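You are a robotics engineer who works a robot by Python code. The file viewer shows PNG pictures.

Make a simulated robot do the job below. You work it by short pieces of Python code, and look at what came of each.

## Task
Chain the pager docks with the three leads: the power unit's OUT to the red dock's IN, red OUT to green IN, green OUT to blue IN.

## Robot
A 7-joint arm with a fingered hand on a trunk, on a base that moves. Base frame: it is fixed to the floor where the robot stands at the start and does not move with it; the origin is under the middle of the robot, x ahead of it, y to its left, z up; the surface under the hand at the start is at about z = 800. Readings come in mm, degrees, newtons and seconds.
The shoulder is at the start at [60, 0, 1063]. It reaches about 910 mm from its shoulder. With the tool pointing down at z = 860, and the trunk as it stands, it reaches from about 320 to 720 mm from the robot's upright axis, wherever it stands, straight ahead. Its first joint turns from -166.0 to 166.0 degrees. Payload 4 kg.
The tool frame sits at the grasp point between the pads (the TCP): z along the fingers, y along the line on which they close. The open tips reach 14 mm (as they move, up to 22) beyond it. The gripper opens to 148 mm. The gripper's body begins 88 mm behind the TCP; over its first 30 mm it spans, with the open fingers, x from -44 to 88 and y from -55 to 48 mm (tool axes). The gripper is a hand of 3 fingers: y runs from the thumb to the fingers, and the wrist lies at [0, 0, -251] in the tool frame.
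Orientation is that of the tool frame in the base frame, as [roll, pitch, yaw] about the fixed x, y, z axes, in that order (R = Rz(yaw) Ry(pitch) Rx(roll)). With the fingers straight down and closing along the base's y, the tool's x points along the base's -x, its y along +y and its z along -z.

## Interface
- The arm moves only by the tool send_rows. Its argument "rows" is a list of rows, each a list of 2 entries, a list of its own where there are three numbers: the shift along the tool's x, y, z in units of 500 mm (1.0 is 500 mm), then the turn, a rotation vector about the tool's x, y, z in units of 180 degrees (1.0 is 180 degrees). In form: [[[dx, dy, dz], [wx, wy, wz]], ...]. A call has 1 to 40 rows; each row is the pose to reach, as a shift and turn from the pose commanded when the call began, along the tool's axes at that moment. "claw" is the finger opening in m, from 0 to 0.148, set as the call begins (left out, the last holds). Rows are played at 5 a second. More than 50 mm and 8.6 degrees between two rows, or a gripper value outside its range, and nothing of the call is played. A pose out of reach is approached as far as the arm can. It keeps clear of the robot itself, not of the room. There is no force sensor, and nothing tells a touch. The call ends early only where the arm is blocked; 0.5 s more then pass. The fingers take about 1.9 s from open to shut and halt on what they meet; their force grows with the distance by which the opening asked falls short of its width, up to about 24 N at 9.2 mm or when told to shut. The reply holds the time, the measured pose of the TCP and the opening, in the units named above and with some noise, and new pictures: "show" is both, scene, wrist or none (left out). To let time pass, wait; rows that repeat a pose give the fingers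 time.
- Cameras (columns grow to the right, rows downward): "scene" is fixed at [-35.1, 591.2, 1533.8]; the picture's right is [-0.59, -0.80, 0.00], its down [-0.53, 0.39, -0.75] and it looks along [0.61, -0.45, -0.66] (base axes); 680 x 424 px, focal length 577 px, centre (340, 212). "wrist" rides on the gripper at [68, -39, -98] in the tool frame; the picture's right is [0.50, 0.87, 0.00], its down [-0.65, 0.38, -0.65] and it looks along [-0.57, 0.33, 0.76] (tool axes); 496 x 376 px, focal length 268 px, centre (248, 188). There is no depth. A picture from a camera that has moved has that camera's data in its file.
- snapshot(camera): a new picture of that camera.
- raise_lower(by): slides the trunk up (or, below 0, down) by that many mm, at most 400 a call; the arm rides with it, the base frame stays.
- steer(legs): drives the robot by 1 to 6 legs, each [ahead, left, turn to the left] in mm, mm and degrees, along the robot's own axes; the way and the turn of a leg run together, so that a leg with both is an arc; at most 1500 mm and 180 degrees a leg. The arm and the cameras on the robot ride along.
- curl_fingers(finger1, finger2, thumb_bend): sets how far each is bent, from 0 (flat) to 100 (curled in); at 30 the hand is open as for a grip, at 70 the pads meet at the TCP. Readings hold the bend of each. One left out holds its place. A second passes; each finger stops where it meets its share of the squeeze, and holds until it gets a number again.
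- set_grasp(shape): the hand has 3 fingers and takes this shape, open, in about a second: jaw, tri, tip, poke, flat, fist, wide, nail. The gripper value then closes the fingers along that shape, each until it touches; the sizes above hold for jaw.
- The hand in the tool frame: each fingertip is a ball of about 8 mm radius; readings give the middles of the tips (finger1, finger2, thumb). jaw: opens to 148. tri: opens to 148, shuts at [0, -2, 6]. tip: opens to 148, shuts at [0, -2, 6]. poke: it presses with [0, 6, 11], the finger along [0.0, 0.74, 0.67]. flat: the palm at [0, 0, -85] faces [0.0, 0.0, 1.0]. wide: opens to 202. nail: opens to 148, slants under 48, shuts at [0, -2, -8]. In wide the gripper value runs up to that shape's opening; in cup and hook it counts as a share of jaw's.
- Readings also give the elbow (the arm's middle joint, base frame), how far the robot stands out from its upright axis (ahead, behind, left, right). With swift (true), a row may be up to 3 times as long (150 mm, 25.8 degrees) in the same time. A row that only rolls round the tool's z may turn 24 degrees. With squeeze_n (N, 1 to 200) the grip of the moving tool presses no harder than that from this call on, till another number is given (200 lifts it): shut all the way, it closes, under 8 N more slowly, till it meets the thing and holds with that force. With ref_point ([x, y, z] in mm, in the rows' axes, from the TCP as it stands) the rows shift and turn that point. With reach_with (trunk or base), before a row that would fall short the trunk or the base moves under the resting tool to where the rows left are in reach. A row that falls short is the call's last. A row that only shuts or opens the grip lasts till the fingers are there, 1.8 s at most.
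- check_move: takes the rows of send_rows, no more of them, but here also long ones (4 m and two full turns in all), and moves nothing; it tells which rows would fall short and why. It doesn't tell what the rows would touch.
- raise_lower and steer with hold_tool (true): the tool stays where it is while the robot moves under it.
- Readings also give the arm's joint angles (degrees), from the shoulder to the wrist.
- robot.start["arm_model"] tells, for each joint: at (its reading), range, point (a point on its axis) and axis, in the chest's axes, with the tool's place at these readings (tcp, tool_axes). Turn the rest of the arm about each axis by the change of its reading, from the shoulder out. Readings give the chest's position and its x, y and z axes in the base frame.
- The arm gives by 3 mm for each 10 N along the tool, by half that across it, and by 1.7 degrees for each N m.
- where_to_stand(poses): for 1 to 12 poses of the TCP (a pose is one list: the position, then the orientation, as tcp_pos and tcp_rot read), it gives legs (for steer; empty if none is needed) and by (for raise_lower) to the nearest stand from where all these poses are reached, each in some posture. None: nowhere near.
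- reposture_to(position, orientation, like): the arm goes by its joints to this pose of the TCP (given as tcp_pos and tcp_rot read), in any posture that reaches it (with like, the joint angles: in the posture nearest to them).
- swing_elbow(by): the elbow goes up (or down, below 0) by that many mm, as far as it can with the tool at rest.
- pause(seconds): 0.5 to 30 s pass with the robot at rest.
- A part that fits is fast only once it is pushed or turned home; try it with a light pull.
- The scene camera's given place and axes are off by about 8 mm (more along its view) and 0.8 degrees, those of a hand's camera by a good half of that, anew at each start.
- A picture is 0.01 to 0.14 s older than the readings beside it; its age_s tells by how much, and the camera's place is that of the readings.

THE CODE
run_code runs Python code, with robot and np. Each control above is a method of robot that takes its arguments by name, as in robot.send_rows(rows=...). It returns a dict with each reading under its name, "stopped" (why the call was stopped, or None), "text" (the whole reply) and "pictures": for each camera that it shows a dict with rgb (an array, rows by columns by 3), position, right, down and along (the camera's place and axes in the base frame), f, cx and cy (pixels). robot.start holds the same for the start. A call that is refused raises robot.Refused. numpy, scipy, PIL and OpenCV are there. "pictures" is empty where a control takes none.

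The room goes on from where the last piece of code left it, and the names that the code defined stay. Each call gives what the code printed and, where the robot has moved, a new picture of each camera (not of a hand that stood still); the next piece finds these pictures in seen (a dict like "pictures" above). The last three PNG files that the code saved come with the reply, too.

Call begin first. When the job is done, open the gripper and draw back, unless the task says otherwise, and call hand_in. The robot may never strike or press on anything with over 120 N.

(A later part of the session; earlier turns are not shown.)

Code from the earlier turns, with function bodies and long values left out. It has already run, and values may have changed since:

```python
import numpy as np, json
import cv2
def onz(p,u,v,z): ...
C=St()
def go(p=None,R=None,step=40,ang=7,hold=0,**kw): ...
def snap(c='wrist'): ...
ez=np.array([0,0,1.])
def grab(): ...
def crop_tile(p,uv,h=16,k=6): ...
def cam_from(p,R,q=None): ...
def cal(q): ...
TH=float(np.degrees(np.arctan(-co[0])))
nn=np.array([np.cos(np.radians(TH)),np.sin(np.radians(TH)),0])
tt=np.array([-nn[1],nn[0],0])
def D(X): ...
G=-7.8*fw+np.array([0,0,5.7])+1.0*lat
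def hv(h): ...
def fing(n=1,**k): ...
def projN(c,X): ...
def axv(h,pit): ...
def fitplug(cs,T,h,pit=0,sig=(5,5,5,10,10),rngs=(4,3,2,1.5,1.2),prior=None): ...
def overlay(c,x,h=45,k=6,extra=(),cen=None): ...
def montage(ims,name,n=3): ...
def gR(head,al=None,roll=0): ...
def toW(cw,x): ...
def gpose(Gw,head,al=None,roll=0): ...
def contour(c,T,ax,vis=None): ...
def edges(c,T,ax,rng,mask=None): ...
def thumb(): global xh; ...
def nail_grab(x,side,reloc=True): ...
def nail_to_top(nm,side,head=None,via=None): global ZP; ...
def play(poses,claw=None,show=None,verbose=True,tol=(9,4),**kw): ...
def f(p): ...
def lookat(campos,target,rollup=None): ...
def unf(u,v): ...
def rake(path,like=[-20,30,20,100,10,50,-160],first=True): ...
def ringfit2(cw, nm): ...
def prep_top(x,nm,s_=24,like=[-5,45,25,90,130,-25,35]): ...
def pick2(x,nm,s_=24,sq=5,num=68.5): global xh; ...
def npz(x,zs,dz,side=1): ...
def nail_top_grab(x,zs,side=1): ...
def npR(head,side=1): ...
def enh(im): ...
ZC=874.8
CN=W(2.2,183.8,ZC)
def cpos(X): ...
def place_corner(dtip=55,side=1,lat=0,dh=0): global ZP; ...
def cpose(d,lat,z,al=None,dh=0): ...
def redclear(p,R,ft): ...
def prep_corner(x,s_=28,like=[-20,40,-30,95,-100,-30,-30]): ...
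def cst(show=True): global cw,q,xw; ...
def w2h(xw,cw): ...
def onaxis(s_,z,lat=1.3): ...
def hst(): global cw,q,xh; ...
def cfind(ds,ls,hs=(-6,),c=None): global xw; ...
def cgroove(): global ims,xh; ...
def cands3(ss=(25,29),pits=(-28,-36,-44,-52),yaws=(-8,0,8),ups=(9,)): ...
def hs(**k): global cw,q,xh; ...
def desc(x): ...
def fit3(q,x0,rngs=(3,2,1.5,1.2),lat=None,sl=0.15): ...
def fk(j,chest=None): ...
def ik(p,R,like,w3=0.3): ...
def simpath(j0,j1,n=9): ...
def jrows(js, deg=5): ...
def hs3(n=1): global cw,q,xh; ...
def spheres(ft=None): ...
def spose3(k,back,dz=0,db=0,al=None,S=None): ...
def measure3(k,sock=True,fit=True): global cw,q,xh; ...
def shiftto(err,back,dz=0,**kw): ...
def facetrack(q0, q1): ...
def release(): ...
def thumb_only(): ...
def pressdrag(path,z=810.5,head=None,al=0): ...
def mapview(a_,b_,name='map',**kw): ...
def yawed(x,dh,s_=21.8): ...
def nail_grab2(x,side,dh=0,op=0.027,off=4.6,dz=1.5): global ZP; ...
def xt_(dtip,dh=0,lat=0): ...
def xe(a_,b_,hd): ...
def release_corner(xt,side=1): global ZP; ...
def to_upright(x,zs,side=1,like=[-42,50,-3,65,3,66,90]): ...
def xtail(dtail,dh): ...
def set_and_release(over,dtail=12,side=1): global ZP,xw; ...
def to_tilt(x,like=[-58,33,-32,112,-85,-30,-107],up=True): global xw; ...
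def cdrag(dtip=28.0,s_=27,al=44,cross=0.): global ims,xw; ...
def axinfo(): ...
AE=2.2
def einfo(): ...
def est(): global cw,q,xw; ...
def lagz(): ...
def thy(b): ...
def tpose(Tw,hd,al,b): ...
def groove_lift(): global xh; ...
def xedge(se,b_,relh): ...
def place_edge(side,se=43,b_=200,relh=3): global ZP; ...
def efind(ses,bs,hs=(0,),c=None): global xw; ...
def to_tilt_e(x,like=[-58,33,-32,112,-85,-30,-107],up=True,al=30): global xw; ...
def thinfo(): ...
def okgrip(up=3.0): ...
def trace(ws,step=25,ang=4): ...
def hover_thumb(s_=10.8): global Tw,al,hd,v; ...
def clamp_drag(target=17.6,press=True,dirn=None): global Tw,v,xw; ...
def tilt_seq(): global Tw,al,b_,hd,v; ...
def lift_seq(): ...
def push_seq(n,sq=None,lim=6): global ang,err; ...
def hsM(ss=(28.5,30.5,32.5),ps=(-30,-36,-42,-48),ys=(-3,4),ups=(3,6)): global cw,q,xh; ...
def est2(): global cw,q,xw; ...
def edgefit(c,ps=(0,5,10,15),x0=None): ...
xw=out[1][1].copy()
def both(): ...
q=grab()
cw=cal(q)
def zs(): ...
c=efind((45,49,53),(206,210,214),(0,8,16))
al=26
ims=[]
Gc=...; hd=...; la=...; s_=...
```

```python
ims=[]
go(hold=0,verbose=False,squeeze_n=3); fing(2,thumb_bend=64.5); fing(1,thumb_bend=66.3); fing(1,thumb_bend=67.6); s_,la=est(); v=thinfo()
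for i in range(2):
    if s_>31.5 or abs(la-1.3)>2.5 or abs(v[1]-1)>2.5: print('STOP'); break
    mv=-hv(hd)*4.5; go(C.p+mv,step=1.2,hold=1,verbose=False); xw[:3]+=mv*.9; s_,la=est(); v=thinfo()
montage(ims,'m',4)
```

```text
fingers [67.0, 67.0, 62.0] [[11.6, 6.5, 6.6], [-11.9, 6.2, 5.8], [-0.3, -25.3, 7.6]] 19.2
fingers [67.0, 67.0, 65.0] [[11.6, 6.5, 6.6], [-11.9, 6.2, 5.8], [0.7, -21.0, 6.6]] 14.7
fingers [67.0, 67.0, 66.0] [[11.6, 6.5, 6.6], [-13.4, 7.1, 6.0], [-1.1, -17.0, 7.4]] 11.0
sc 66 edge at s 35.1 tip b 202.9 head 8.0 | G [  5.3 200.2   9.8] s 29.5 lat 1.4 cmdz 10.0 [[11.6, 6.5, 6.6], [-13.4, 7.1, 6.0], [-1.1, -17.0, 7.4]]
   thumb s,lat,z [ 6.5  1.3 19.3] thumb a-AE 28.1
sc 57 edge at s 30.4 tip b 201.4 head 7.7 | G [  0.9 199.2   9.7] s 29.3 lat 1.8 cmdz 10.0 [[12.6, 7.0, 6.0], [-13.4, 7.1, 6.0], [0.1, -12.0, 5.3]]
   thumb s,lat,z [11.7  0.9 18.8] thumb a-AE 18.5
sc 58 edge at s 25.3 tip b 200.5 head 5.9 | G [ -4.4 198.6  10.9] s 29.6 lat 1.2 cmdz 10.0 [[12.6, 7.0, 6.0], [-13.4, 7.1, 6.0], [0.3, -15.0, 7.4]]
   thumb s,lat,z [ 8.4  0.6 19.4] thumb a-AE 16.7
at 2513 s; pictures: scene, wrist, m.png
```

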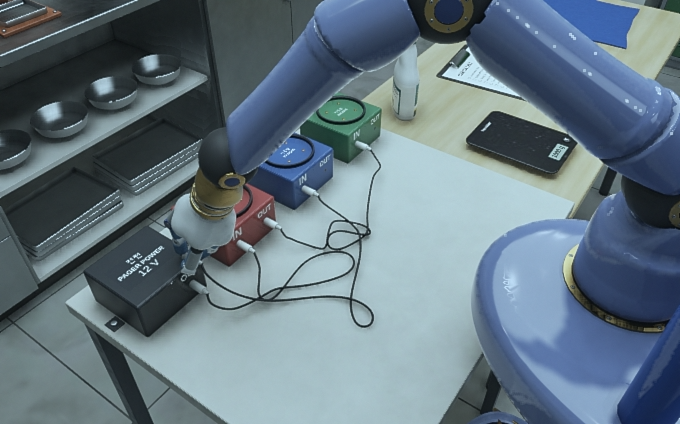

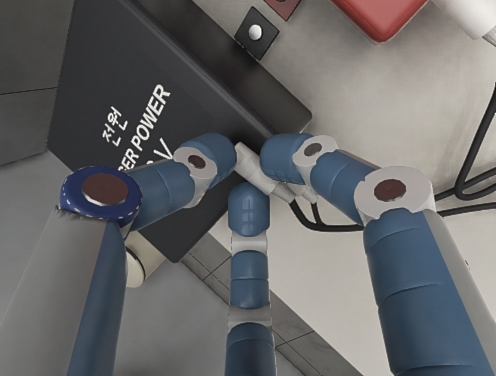

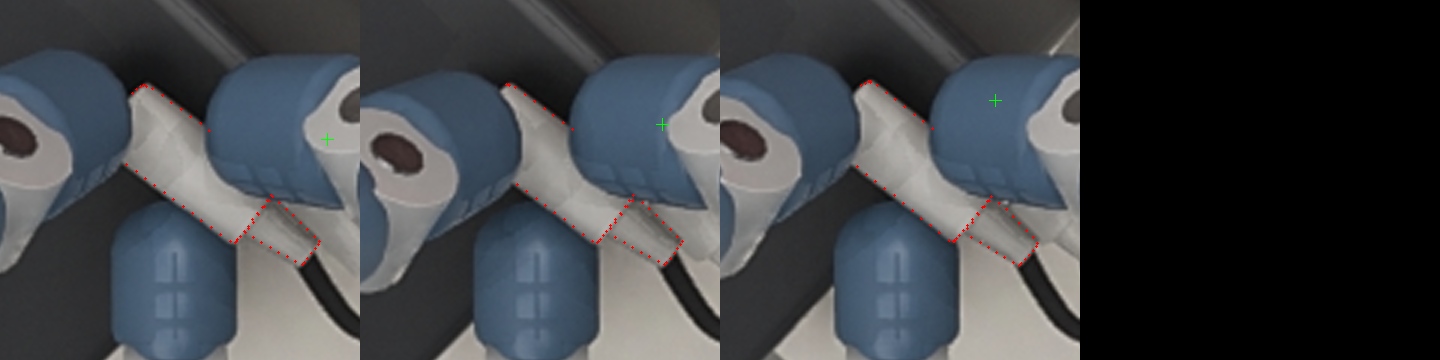

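```python
ims=[]
go(hold=0,verbose=False,squeeze_n=8); fing(1,thumb_bend=68.0); s_,la=est(); v=thinfo()
robot.pause(seconds=1); s_,la=est(); v=thinfo()
montage(ims,'m',4)
```

```text
fingers [66.0, 66.0, 69.0] [[12.6, 7.0, 6.0], [-13.4, 7.1, 6.0], [0.1, -10.1, 5.5]] 6.1
sc 62 edge at s 25.2 tip b 200.3 head 5.4 | G [ -4.7 198.4  12.1] s 29.9 lat 0.9 cmdz 10.0 [[12.6, 7.0, 6.0], [-13.4, 7.1, 6.0], [0.1, -10.1, 5.5]]
   thumb s,lat,z [13.9  0.7 20.2] thumb a-AE 11.2
sc 62 edge at s 25.2 tip b 200.3 head 5.4 | G [ -4.7 198.4  12.1] s 29.9 lat 0.9 cmdz 10.0 [[12.6, 7.0, 6.0], [-13.4, 7.1, 6.0], [0.1, -10.1, 5.5]]
   thumb s,lat,z [13.9  0.7 20.2] thumb a-AE 11.2
at 2516 s; pictures: scene, wrist, m.png
```

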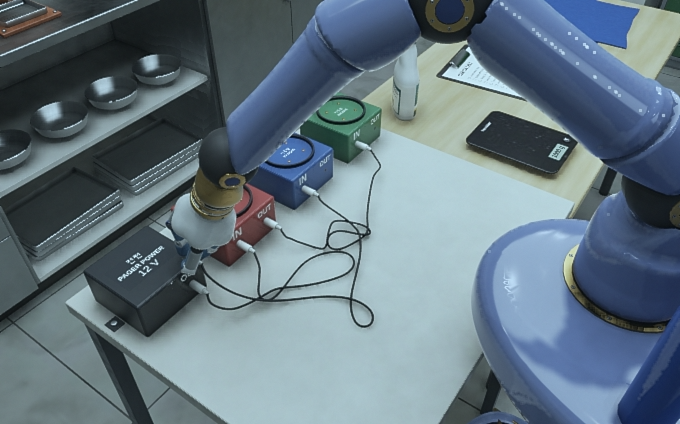

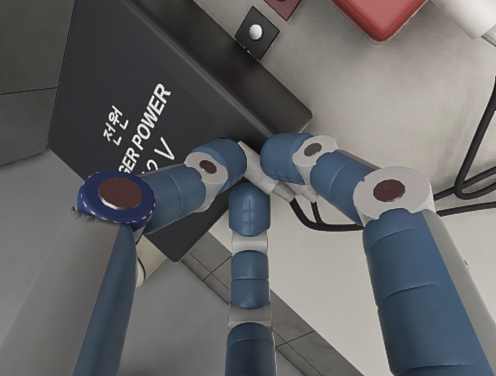

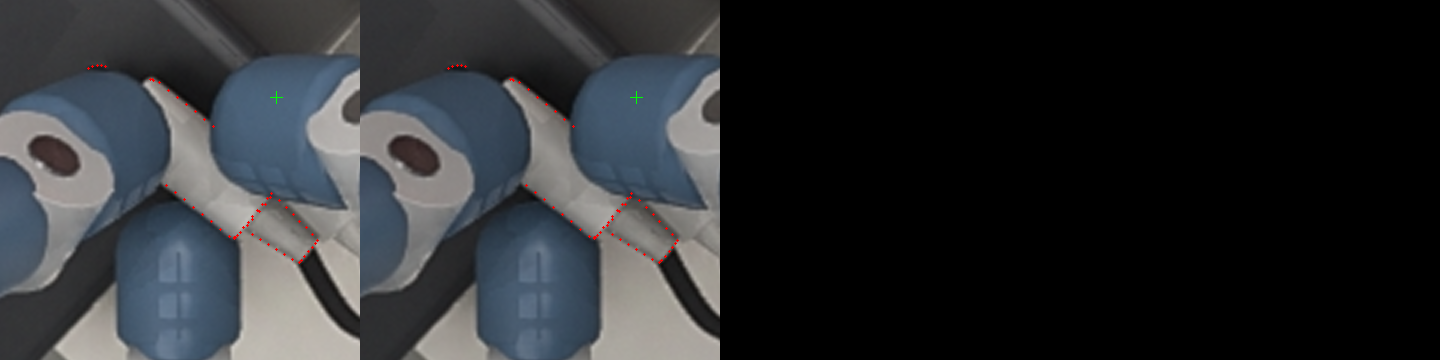

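```python
ims=[]
fing(1,thumb_bend=67.5); s_,la=est(); v=thinfo()
for i in range(2):
    if s_>31.3 or abs(la-1.3)>2.5 or abs(v[1]-1)>2.5 or v[0]<9.5: print('STOP'); break
    mv=-hv(hd)*min(4.3,einfo()[0]-16.8); go(C.p+mv,step=1.2,hold=1,verbose=False); xw[:3]+=mv*.9; s_,la=est(); v=thinfo()
montage(ims,'m',4)
```

```text
fingers [67.0, 67.0, 67.0] [[12.6, 7.0, 6.0], [-13.4, 7.1, 6.0], [-0.2, -14.9, 6.4]] 10.1
sc 61 edge at s 25.7 tip b 199.6 head 4.8 | G [ -3.8 198.3  10.9] s 29.4 lat 1.1 cmdz 10.0 [[12.6, 7.0, 6.0], [-13.4, 7.1, 6.0], [0.0, -13.1, 5.5]]
   thumb s,lat,z [10.8  1.2 20.2] thumb a-AE 14.8
sc 61 edge at s 22.6 tip b 200.4 head 5.9 | G [ -7.8 198.5  10.4] s 30.3 lat 1.2 cmdz 10.0 [[12.6, 7.0, 6.0], [-13.4, 7.1, 6.0], [0.0, -13.1, 5.5]]
   thumb s,lat,z [11.6  1.  19.7] thumb a-AE 10.8
sc 60 edge at s 17.8 tip b 199.6 head 6.3 | G [-12.4 197.3  11. ] s 30.2 lat 1.1 cmdz 10.0 [[12.6, 7.0, 6.0], [-13.4, 7.1, 6.0], [-0.3, -11.6, 5.5]]
   thumb s,lat,z [12.8  1.  19.7] thumb a-AE 4.8
at 2521 s; pictures: scene, wrist, m.png
```

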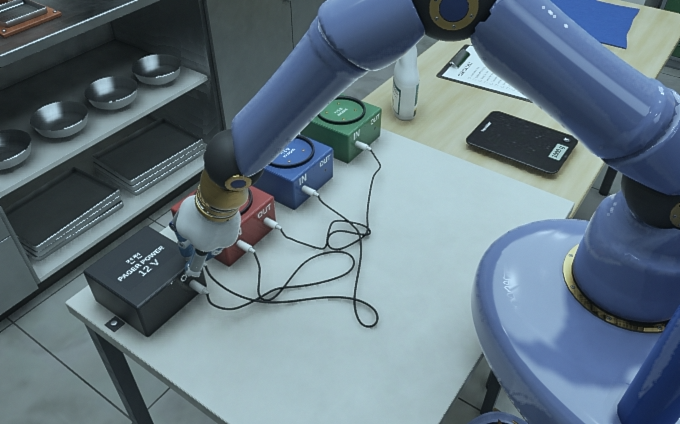

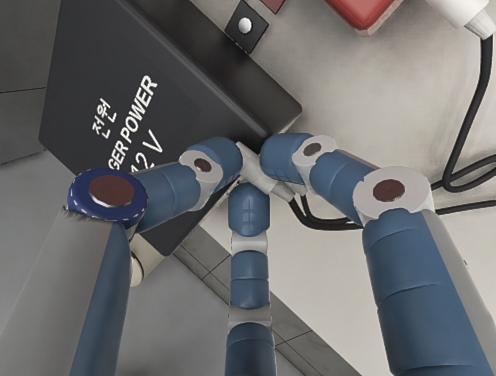

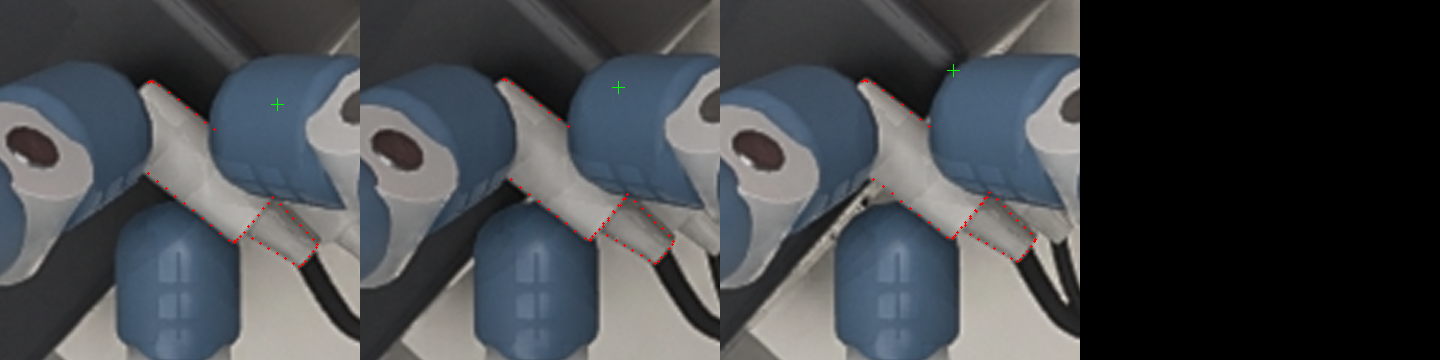

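```python
ims=[]
go(C.p-hv(hd)*1.3-ez*0.9,step=0.7,hold=1,verbose=False); fing(1,finger1=66,finger2=65.7)
Tw=C.p+C.R@np.array([0,thy(67.5),5.8]); print(D(Tw)-[AE,0,ZC]); Tw[2]=ZC+16.9
go(*tpose(Tw,hd,al,67.5),step=0.7,hold=1,verbose=False); fing(1,finger1=63.5,finger2=63.5); s_,la=est(); v=thinfo()
montage(ims,'m',4)
```

```text
fingers [67.0, 65.0, 67.0] [[12.2, 5.9, 5.7], [-14.0, 8.6, 6.0], [-0.1, -13.4, 6.8]] 7.2
[  4.75 198.14  18.06]
fingers [63.0, 63.0, 68.0] [[17.2, 11.2, 6.2], [-17.8, 9.6, 5.8], [-0.3, -13.0, 6.7]] 14.6
sc 72 edge at s 17.3 tip b 198.3 head 3.0 | G [-14.4 197.1   8. ] s 31.7 lat 0.5 cmdz 7.9 [[17.2, 11.2, 6.2], [-17.8, 9.6, 5.8], [0.1, -15.0, 6.3]]
   thumb s,lat,z [11.   1.2 17.5] thumb a-AE 6.3
at 2526 s; pictures: scene, wrist, m.png
```

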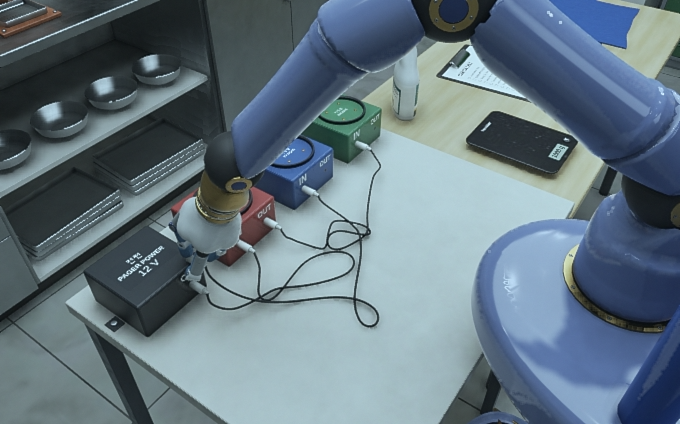

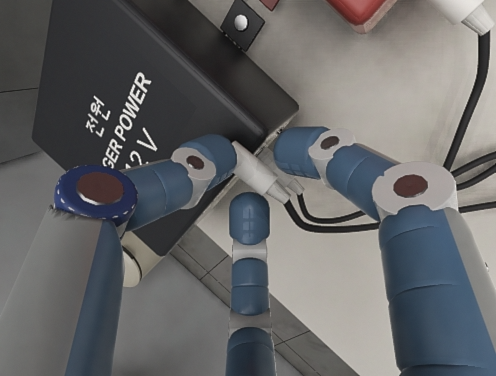

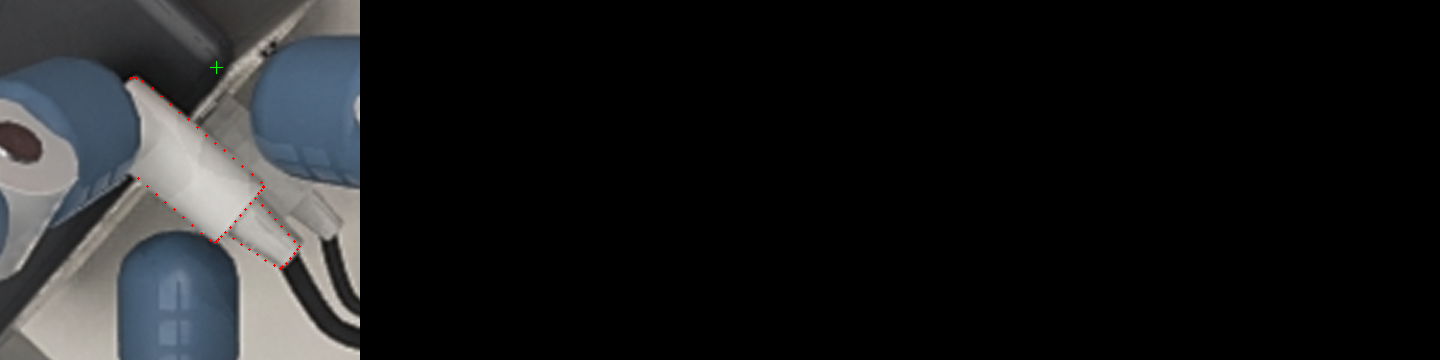

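```python
ims=[]
for al,b_ in ((31,67.2),(36,66.6),(40,66.0),(43.5,65.3)):
    hd+=np.clip(xw[3]-1-hd,-.8,.8); Tw=Tw-hv(hd)*0.15-hv(hd+90)*np.clip(v[1]-1.0,-1.5,1.5)*.4
    robot.curl_fingers(thumb_bend=b_+.3)
    go(*tpose(Tw,hd,al,b_),step=1.5,ang=2,hold=1,verbose=False); s_,la=est(); v=thinfo()
    if abs(v[1]-1.2)>2.8 or v[0]<8.5: print('STOP'); break
print(hd-TH,q['r']['joint angles']); montage(ims,'m',4)
```

```text
sc 65 edge at s 17.7 tip b 199.2 head 3.0 | G [-12.8 197.7   6.6] s 30.5 lat 0.1 cmdz 6.1 [[17.2, 11.2, 6.2], [-18.4, 11.2, 6.4], [-0.5, -13.9, 6.2]]
   thumb s,lat,z [11.7  1.1 17.3] thumb a-AE 6.0
sc 74 edge at s 16.8 tip b 199.1 head 4.6 | G [-14.4 197.2   4.7] s 31.3 lat 0.7 cmdz 3.8 [[17.2, 11.2, 6.2], [-18.4, 11.2, 6.4], [-0.6, -16.4, 6.1]]
   thumb s,lat,z [11.5  0.9 18.7] thumb a-AE 5.3
sc 84 edge at s 17.0 tip b 199.0 head 5.1 | G [-13.2 197.4   3.9] s 30.1 lat 1.1 cmdz 1.8 [[17.2, 11.2, 6.2], [-18.4, 11.2, 6.4], [-0.8, -15.6, 6.8]]
   thumb s,lat,z [11.5  1.3 18.2] thumb a-AE 5.3
sc 85 edge at s 14.3 tip b 199.2 head 5.1 | G [-13.6 197.7  -0.4] s 27.9 lat 1.0 cmdz -0.2 [[17.2, 11.2, 6.2], [-18.4, 11.2, 6.4], [0.1, -19.5, 6.5]]
   thumb s,lat,z [ 7.6  0.4 17.9] thumb a-AE 6.7
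STOP
4.130042215981195 [-80.5, 56.6, -39.6, 107.1, -17.2, -12.4, -118.2]
at 2539 s; pictures: scene, wrist, m.png
```

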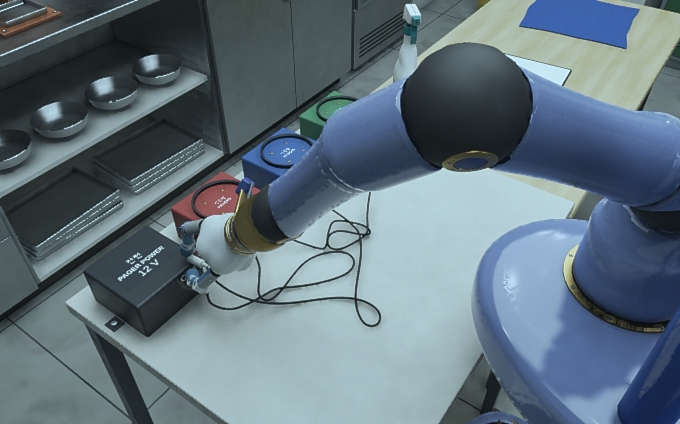

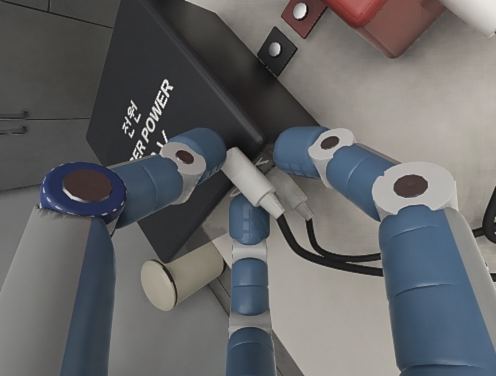

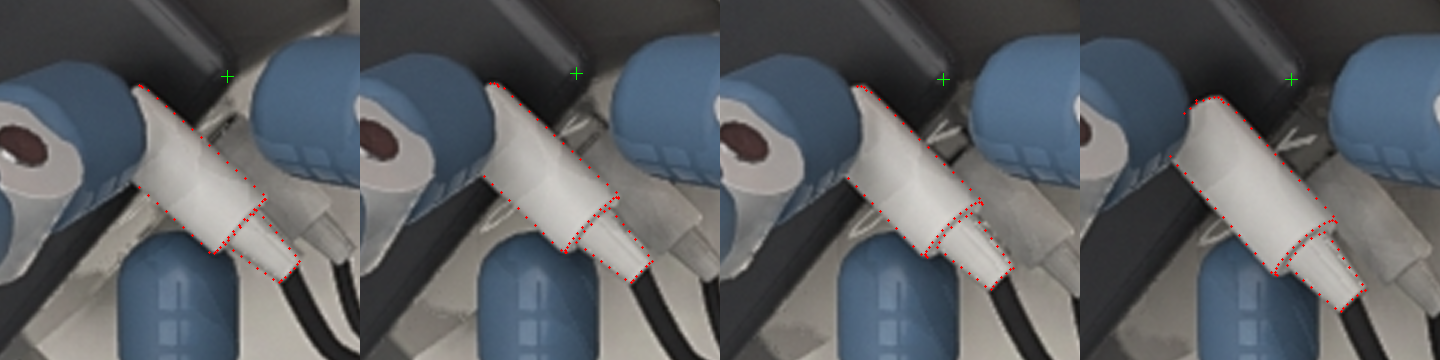

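```python
ims=[]; xh=w2h(xw,cw)
for b in (65.8,67.4): fing(1,finger1=b,finger2=b)
hs3(1); print(okgrip(3.5)); both()
montage(ims,'m',4)
```

```text
fingers [65.0, 65.0, 64.0] [[15.7, 9.0, 6.4], [-14.8, 8.9, 6.1], [0.1, -19.5, 6.5]] 17.5
fingers [67.0, 67.0, 64.0] [[12.6, 5.9, 5.8], [-10.8, 7.4, 5.9], [0.1, -19.5, 6.5]] 14.5
score 78 s 27.8 lat -1.5 up 5.8 yaw 4.0 pitch -3.7 [[13.4, 5.9, 5.4], [-9.7, 6.6, 5.2], [0.1, -20.2, 6.3]]
True
score 79 s 27.7 lat -1.5 up 5.9 yaw 4.0 pitch -3.9 [[13.7, 6.8, 6.4], [-9.7, 6.6, 5.2], [0.1, -20.2, 6.3]]
   edge s 13.8, tip z 6.4, head 8.1, pitch 1.7 G [-13.8 197.4  -0.3]
at 2542 s; pictures: scene, wrist, m.png
```

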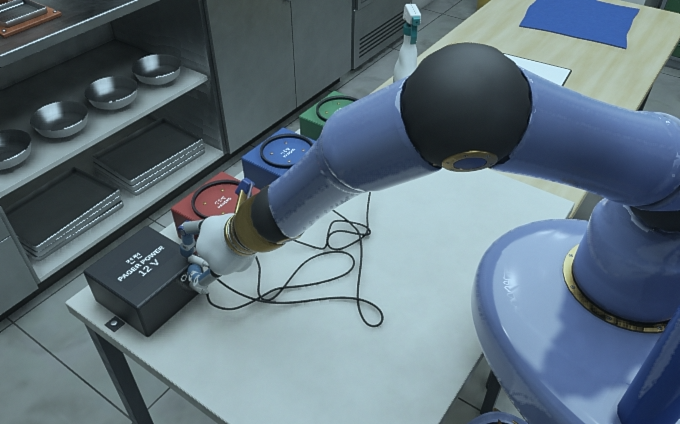

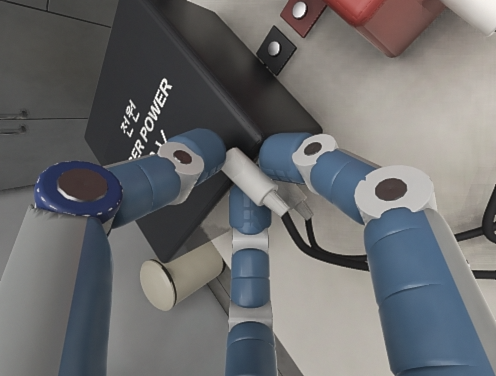

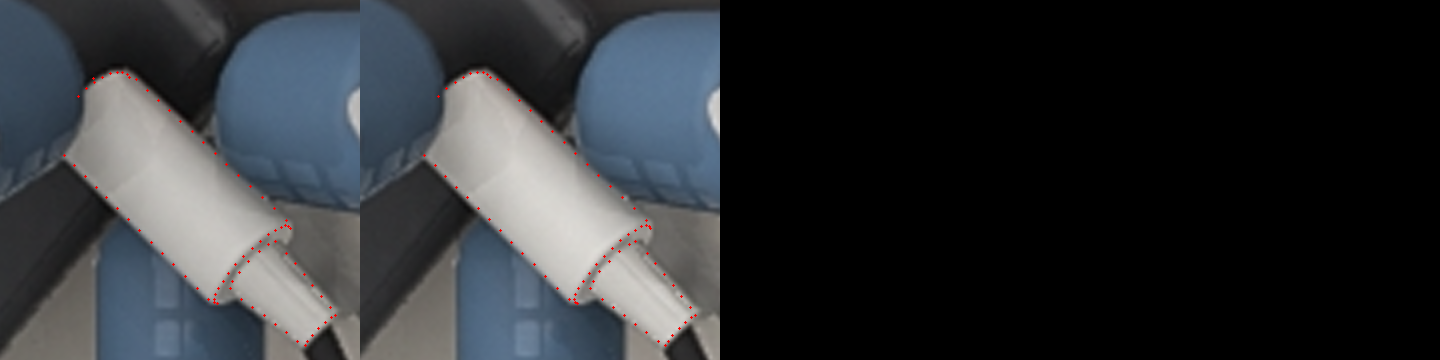

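```python
ims=[]
def okg2(up=2.8):
    ft=np.array(q['r']['fingertips']); s_,la,u_=desc(xh); ok=ft[0,0]-ft[1,0]<=26.3 and u_>=up and 24.5<s_<34.5 and abs(xh[3])<13
    if not ok: print('CHECK FAILED')
    return ok
go(hold=0,verbose=False,squeeze_n=6); fing(1,finger1=68.3,finger2=67.6)
go(C.p+[0,0,2.5],step=1,hold=1,verbose=False,squeeze_n=3); fing(1,thumb_bend=65.8); hs3(2)
if okg2():
    go(C.p+[0,0,2.5],step=1,hold=1,verbose=False); fing(1,thumb_bend=66.7); go(hold=0,verbose=False,squeeze_n=6); fing(1,finger1=68.5,finger2=68.2); hs3(2)
    if okg2():
        go(C.p+[0,0,2.5],step=1,hold=1,verbose=False); hs3(2)
montage(ims,'m',4)
```

```text
fingers [67.0, 68.0, 66.0] [[10.8, 5.9, 6.7], [-11.4, 6.7, 6.0], [-0.3, -18.4, 6.7]] 11.9
fingers [67.0, 67.0, 65.0] [[10.7, 5.5, 5.7], [-11.5, 6.6, 6.2], [-1.0, -15.6, 5.6]] 9.4
score 63 s 18.4 lat -0.4 up 6.9 yaw 18.9 pitch -23.6 [[10.7, 5.5, 5.7], [-11.5, 6.6, 6.2], [0.3, -15.5, 4.2]]
CHECK FAILED
at 2547 s; pictures: scene, wrist, m.png
```

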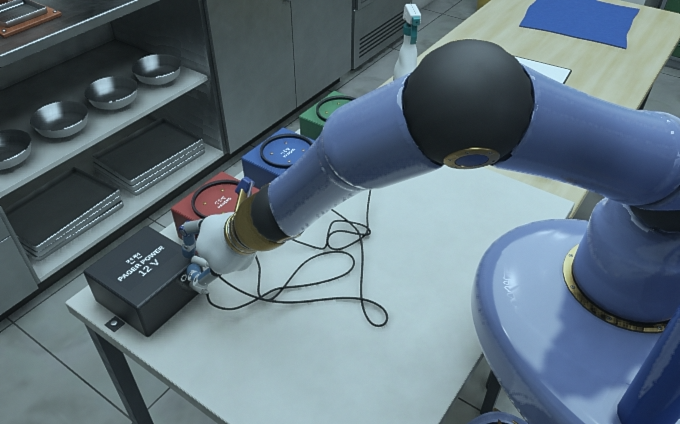

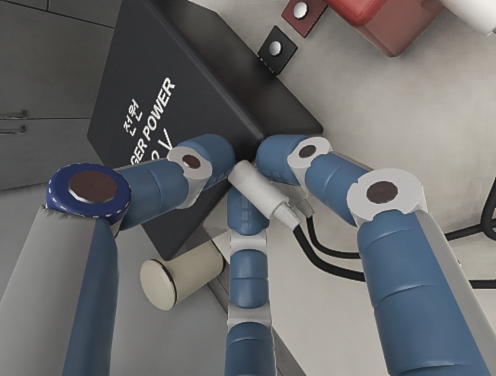

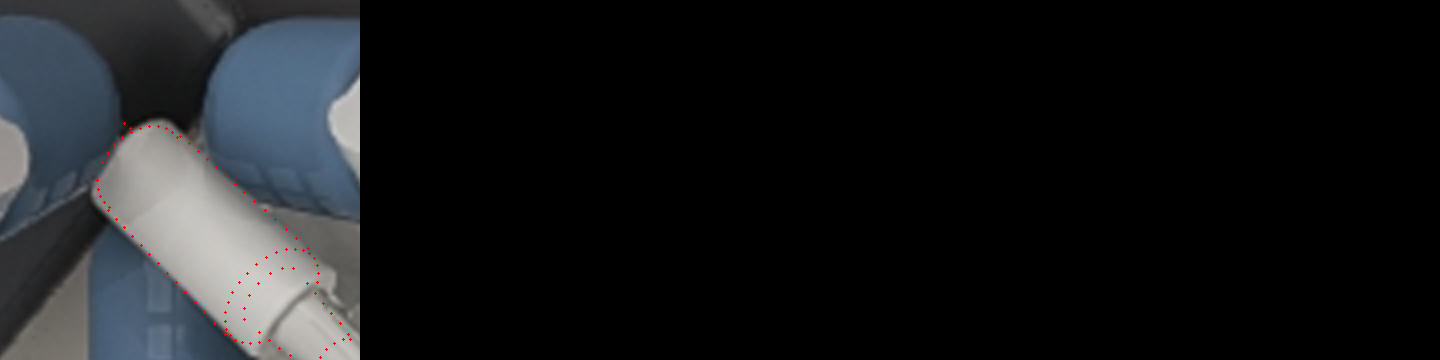

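```python
ims=[]; hsM(ss=(16,18,20),ps=(-2,-10),ys=(0,6),ups=(6,8)); T,ax=toW(cw,xh); print('tip',D(T)-[AE,0,ZC],np.degrees(np.arctan2(ax@tt,ax@nn)),np.degrees(np.arcsin(ax[2])))
for f_ in q['r']['fingertips']:
    X=cw['tp']+cw['tR']@np.array(f_); d=X-T; s_=-d@ax; print(np.round(D(X)-[AE,0,ZC],1),'s %.1f dist %.1f'%(s_,np.linalg.norm(d+ax*s_)))
c=cam_from(np.zeros(3),gR(0),q); montage([overlay(c,xh,h=60,k=6,cen=(262,185)),np.ascontiguousarray(crop_tile(c,np.array([262,185]),60,6))],'m',2)
```

```text
score 84 s 20.0 lat -0.5 up 6.3 yaw 7.6 pitch -6.5
score 84 s 20.0 lat -0.5 up 6.3 yaw 7.6 pitch -6.4
score 84 s 20.1 lat -0.5 up 6.3 yaw 7.5 pitch -6.2
score 84 s 20.0 lat -0.5 up 6.3 yaw 7.5 pitch -6.3
tip [  5.61 200.6    7.25] 11.632835490057897 -0.9997343995224925
[-11.8 186.5   2.9] s 19.8 dist 11.4
[-13.8 208.6   1.8] s 17.3 dist 13.1
[  1.7 197.9  18.4] s 4.6 dist 11.3
at 2547 s; pictures: scene, wrist, m.png
```

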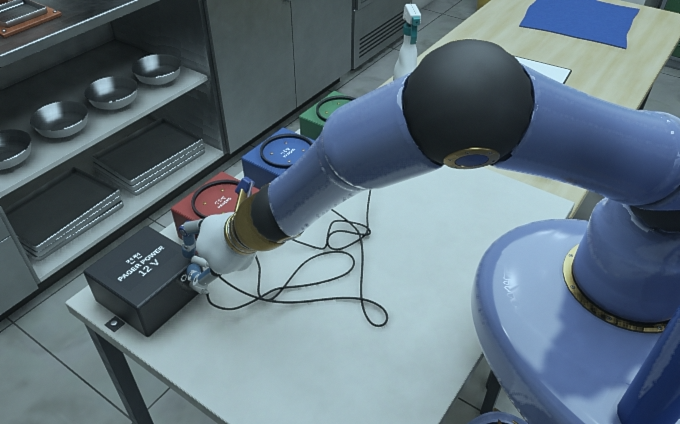

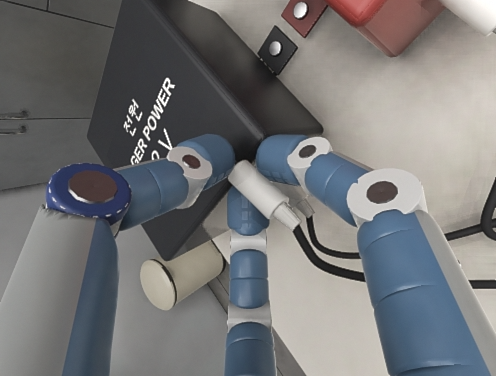

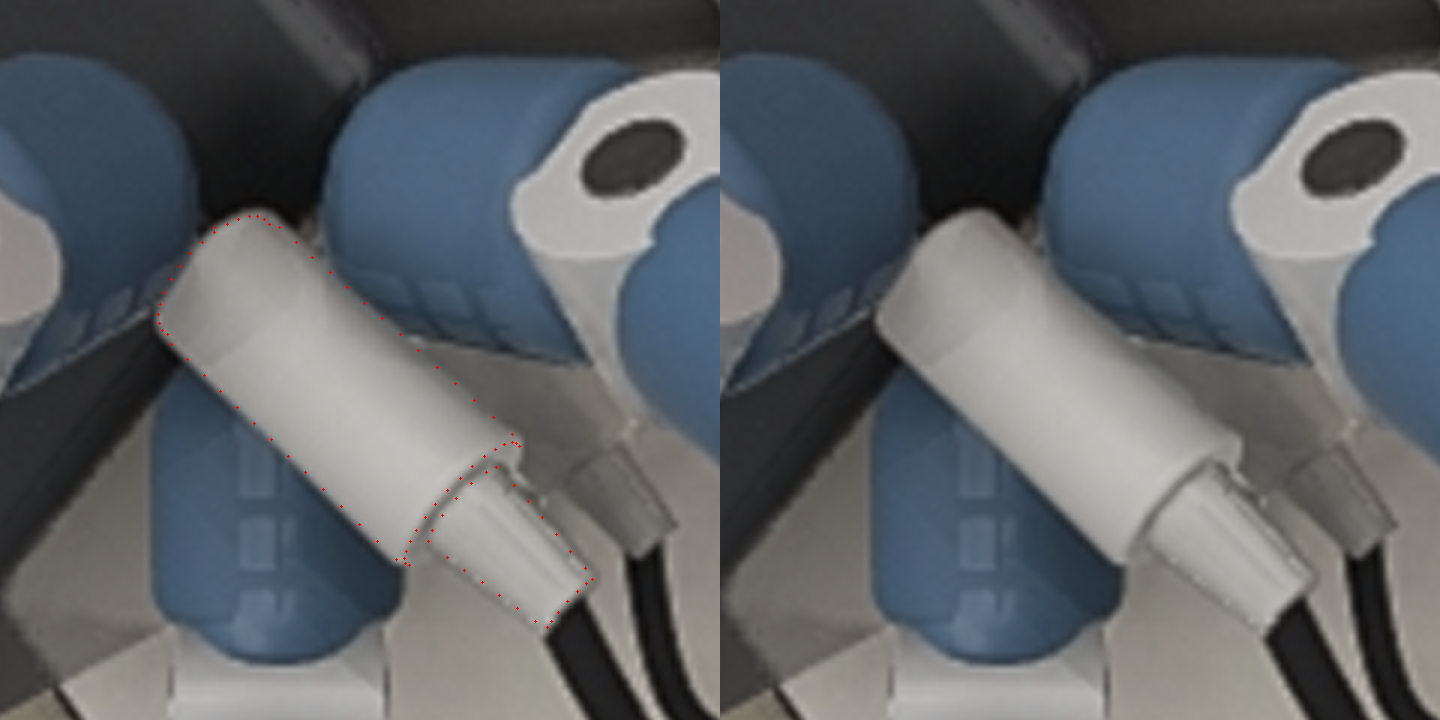

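```python
ims=[]
go(C.p+ez*9,step=1,hold=1,verbose=False,squeeze_n=5); zs()
go(C.p+nn*34+tt*4,step=2,hold=1,verbose=False); zs()
Gc=C.p+C.R@G; Gc[2]=ZC+10.0; go(*gpose(Gc,hd,40),step=1,ang=1.3,hold=1,verbose=False); zs()
montage(ims,'m',3)
```

```text
[[10.8, 2.8, 6.8], [-12.4, 6.8, 6.5], [0.4, -18.9, 5.9]] [-13.6 197.6  10.4]
[[9.7, -0.3, 8.4], [-12.1, 7.8, 5.8], [-0.1, -17.0, 5.6]] [ 20.1 202.6  10.5]
[[9.7, -0.3, 8.4], [-12.1, 7.8, 5.8], [-0.1, -17.0, 5.6]] [ 20.7 202.9  10.3]
at 2555 s; pictures: scene, wrist, m.png
```

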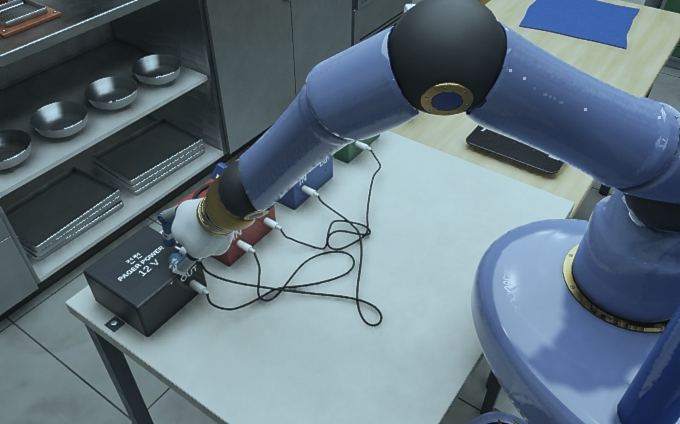

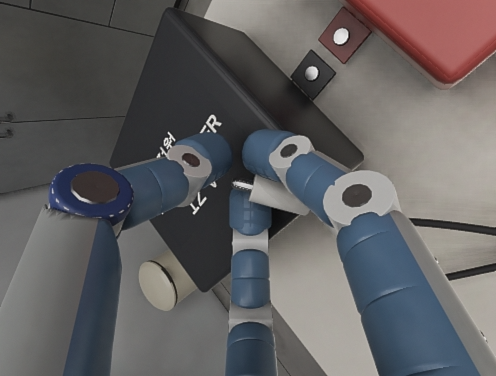

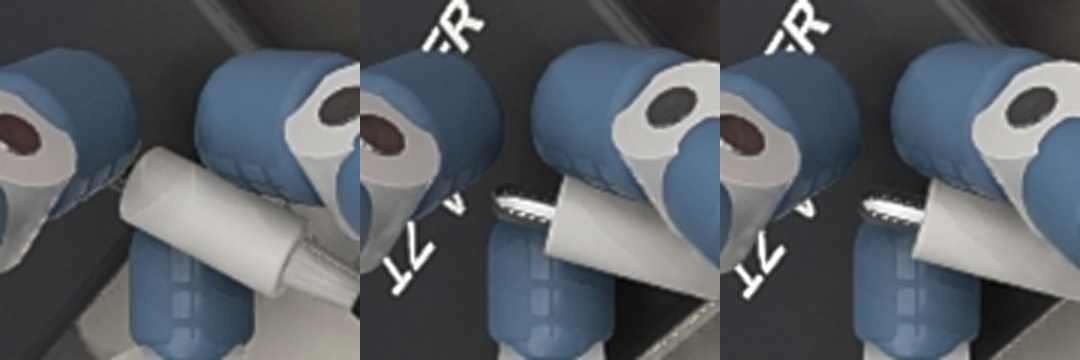

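```python
q=grab(); cw=cal(q); res=[]
for zt in (12,20,28):
    T=onz(cw,232,184,ZC+zt)
    for zr in (6,12,18):
        E=onz(cw,308,203,ZC+zr); d=T-E; h_=np.degrees(np.arctan2(d[1],d[0])); p_=np.degrees(np.arctan2(d[2],np.hypot(d[0],d[1])))
        y,e=fitplug([cw],T,h_,p_,sig=(4,4,4,10,10),rngs=(5,4,3,2,1.5,1.2))
        tgt,n2,w,vis,L=edges(cw,y[:3],axv(*y[3:]),1.2); r_=((projN(cw,contour(cw,y[:3],axv(*y[3:]),vis)[0])-tgt)*n2).sum(1); res.append(((w*np.exp(-r_**2/0.5)).sum(),y))
res.sort(key=lambda r:-r[0])
for sc,y in res[:6]: print(round(sc),'tip',np.round(D(y[:3])-[AE,0,ZC],1),'rim',np.round(D(y[:3]-axv(*y[3:])*35.5)-[AE,0,ZC],1),np.round([y[3]-TH,y[4]],1))
for f_ in q['r']['fingertips']: print(np.round(D(cw['tp']+cw['tR']@np.array(f_))-[AE,0,ZC],1))
s_=snap('scene'); u=np.round(projN(s_,res[0][1][:3])).astype(int)
montage([overlay(cw,res[0][1],h=60,k=6,cen=(275,185)),cv2.resize(s_['rgb'][u[1]-30:u[1]+60,u[0]-30:u[0]+60],(720,720),interpolation=cv2.INTER_CUBIC)],'m',2)
```

```text
36 tip [ 29.1 209.5  18.2] rim [  0.2 195.2   3.3] [26.4 25. ]
36 tip [ 29.1 209.5  18.3] rim [  0.3 195.3   3.2] [26.3 25.1]
35 tip [ 29.  208.9  19.3] rim [  0.4 195.5   3.1] [25.1 27.3]
32 tip [ 28.8 213.7  10.9] rim [  2.1 190.6  13.4] [40.9 -4. ]
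32 tip [ 29.9 215.5   8.7] rim [  2.2 193.3   9.4] [38.7 -1.1]
31 tip [ 29.7 214.9   9.4] rim [  2.4 192.2  11.6] [39.8 -3.4]
[ 29.2 193.8  13.4]
[ 19.9 215.   10.1]
[ 39.5 204.3  26.2]
at 2556 s; pictures: scene, wrist, m.png
```

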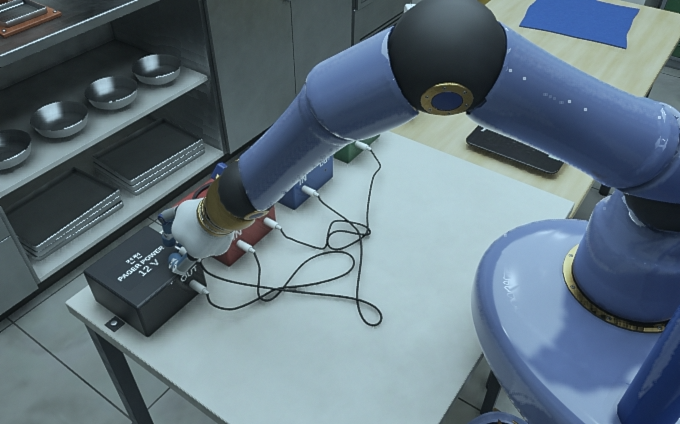

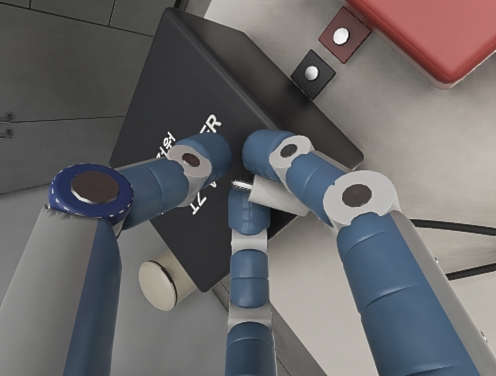

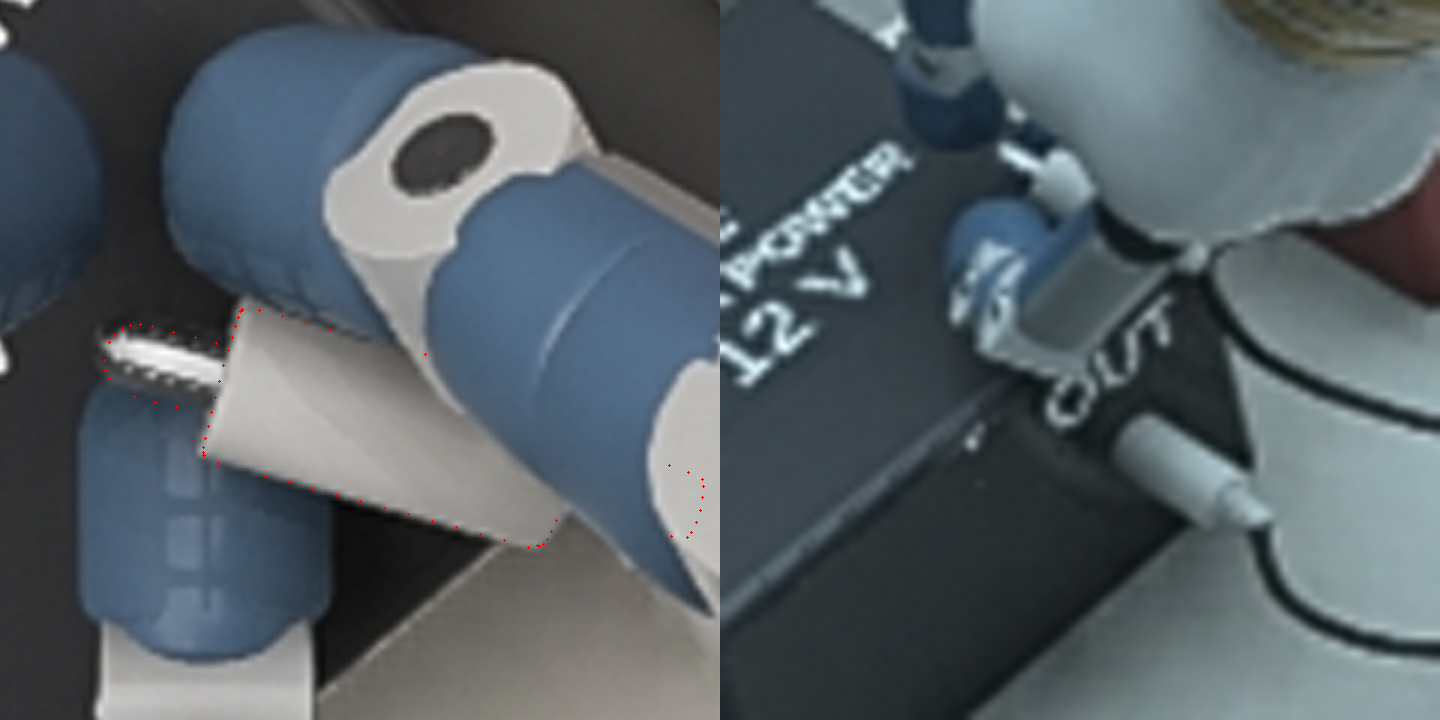

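```python
ims=[]
def zs2(): 
    q=grab(); ims.append(cv2.resize(q['rgb'][115:255,205:345],(420,420),interpolation=cv2.INTER_CUBIC)); print(q['r']['fingertips'],np.round(D(cal(q)['tp']+cal(q)['tR']@G)-[AE,0,ZC],1))
go(C.p+hv(TH+25)*3.5,step=0.7,hold=1,verbose=False); zs2()
go(C.p+hv(TH+25)*3.5,step=0.7,hold=1,verbose=False); zs2()
montage(ims,'m',3)
```

```text
[[9.1, 0.1, 7.9], [-12.8, 4.4, 6.8], [-0.1, -17.0, 5.6]] [ 23.3 203.2   9.3]
[[9.1, 0.1, 7.9], [-10.9, 7.0, 6.0], [-0.1, -17.0, 5.6]] [ 26.2 204.4  10.3]
at 2560 s; pictures: scene, wrist, m.png
```

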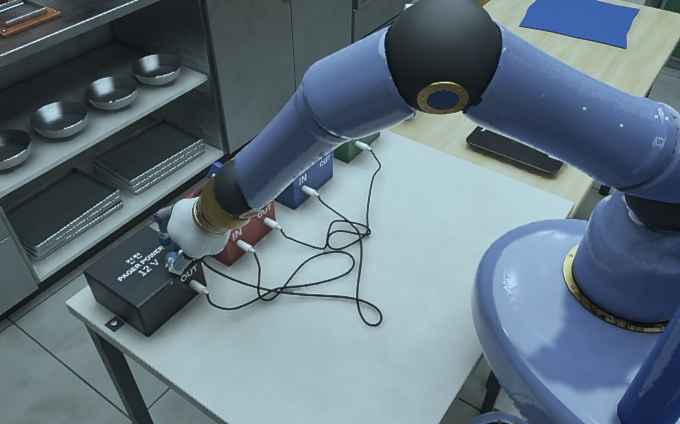

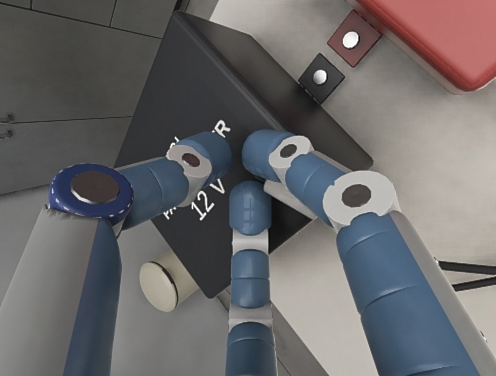

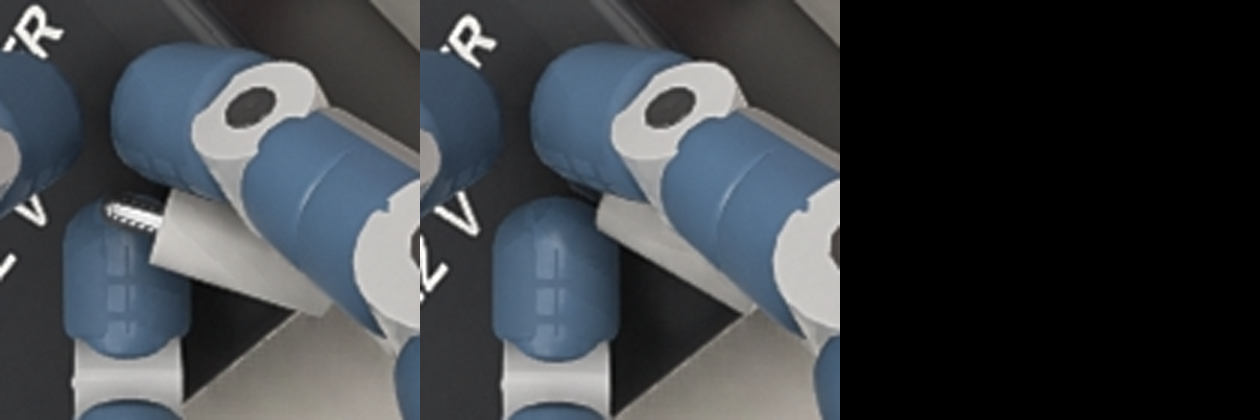

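```python
q=grab(); cw=cal(q)
for uv in ((265,191),(314,219.7),(265,182)): print(np.round(D(onz(cw,*uv,ZC+10))-[AE,0,ZC],1))
for f_ in q['r']['fingertips']: print('tip',np.round(D(cw['tp']+cw['tR']@np.array(f_))-[AE,0,ZC],1))
res=[]
for se in (30,34):
    for b_ in (188,192,196):
        for h_ in (5,15,25):
            x0=xedge(se,b_,h_); y,e=fitplug([cw],x0[:3],x0[3],0,sig=(4,4,.1,10,.1),rngs=(4,3,2,1.5,1.2))
            tgt,n2,w,vis,L=edges(cw,y[:3],axv(*y[3:]),1.2); r_=((projN(cw,contour(cw,y[:3],axv(*y[3:]),vis)[0])-tgt)*n2).sum(1); res.append(((w*np.exp(-r_**2/0.5)).sum(),y))
res.sort(key=lambda r:-r[0])
for sc,y in res[:4]: print(round(sc),'tip',np.round(D(y[:3])-[AE,0,ZC],1),'rim',np.round(D(y[:3]-axv(*y[3:])*35.5)-[AE,0,ZC],1),np.round([y[3]-TH,y[4]],1))
s_=snap('scene'); u=np.round(projN(s_,res[0][1][:3])).astype(int)
montage([overlay(cw,res[0][1],h=60,k=6,cen=(295,185),extra=[CN]),cv2.resize(s_['rgb'][u[1]-30:u[1]+60,u[0]-30:u[0]+60],(720,720),interpolation=cv2.INTER_CUBIC)],'m',2)
```

```text
[ 22.9 205.7  10. ]
[ -0.8 196.1  10. ]
[ 25.8 202.5  10. ]
tip [ 34.1 195.8  13.6]
tip [ 26.2 215.3  10.6]
tip [ 45.  205.8  26.4]
22 tip [ 33.5 205.1   6. ] rim [  0.4 192.2   6. ] [21.4 -0. ]
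20 tip [ 34.8 200.9   6. ] rim [ -0.6 197.4   6. ] [5.6 0. ]
20 tip [ 31.5 205.3   6. ] rim [ -1. 191.   6.] [23.7  0. ]
20 tip [ 27.8 203.4   6. ] rim [ -5.  189.7   6. ] [22.6 -0. ]
at 2560 s; pictures: scene, wrist, m.png
```

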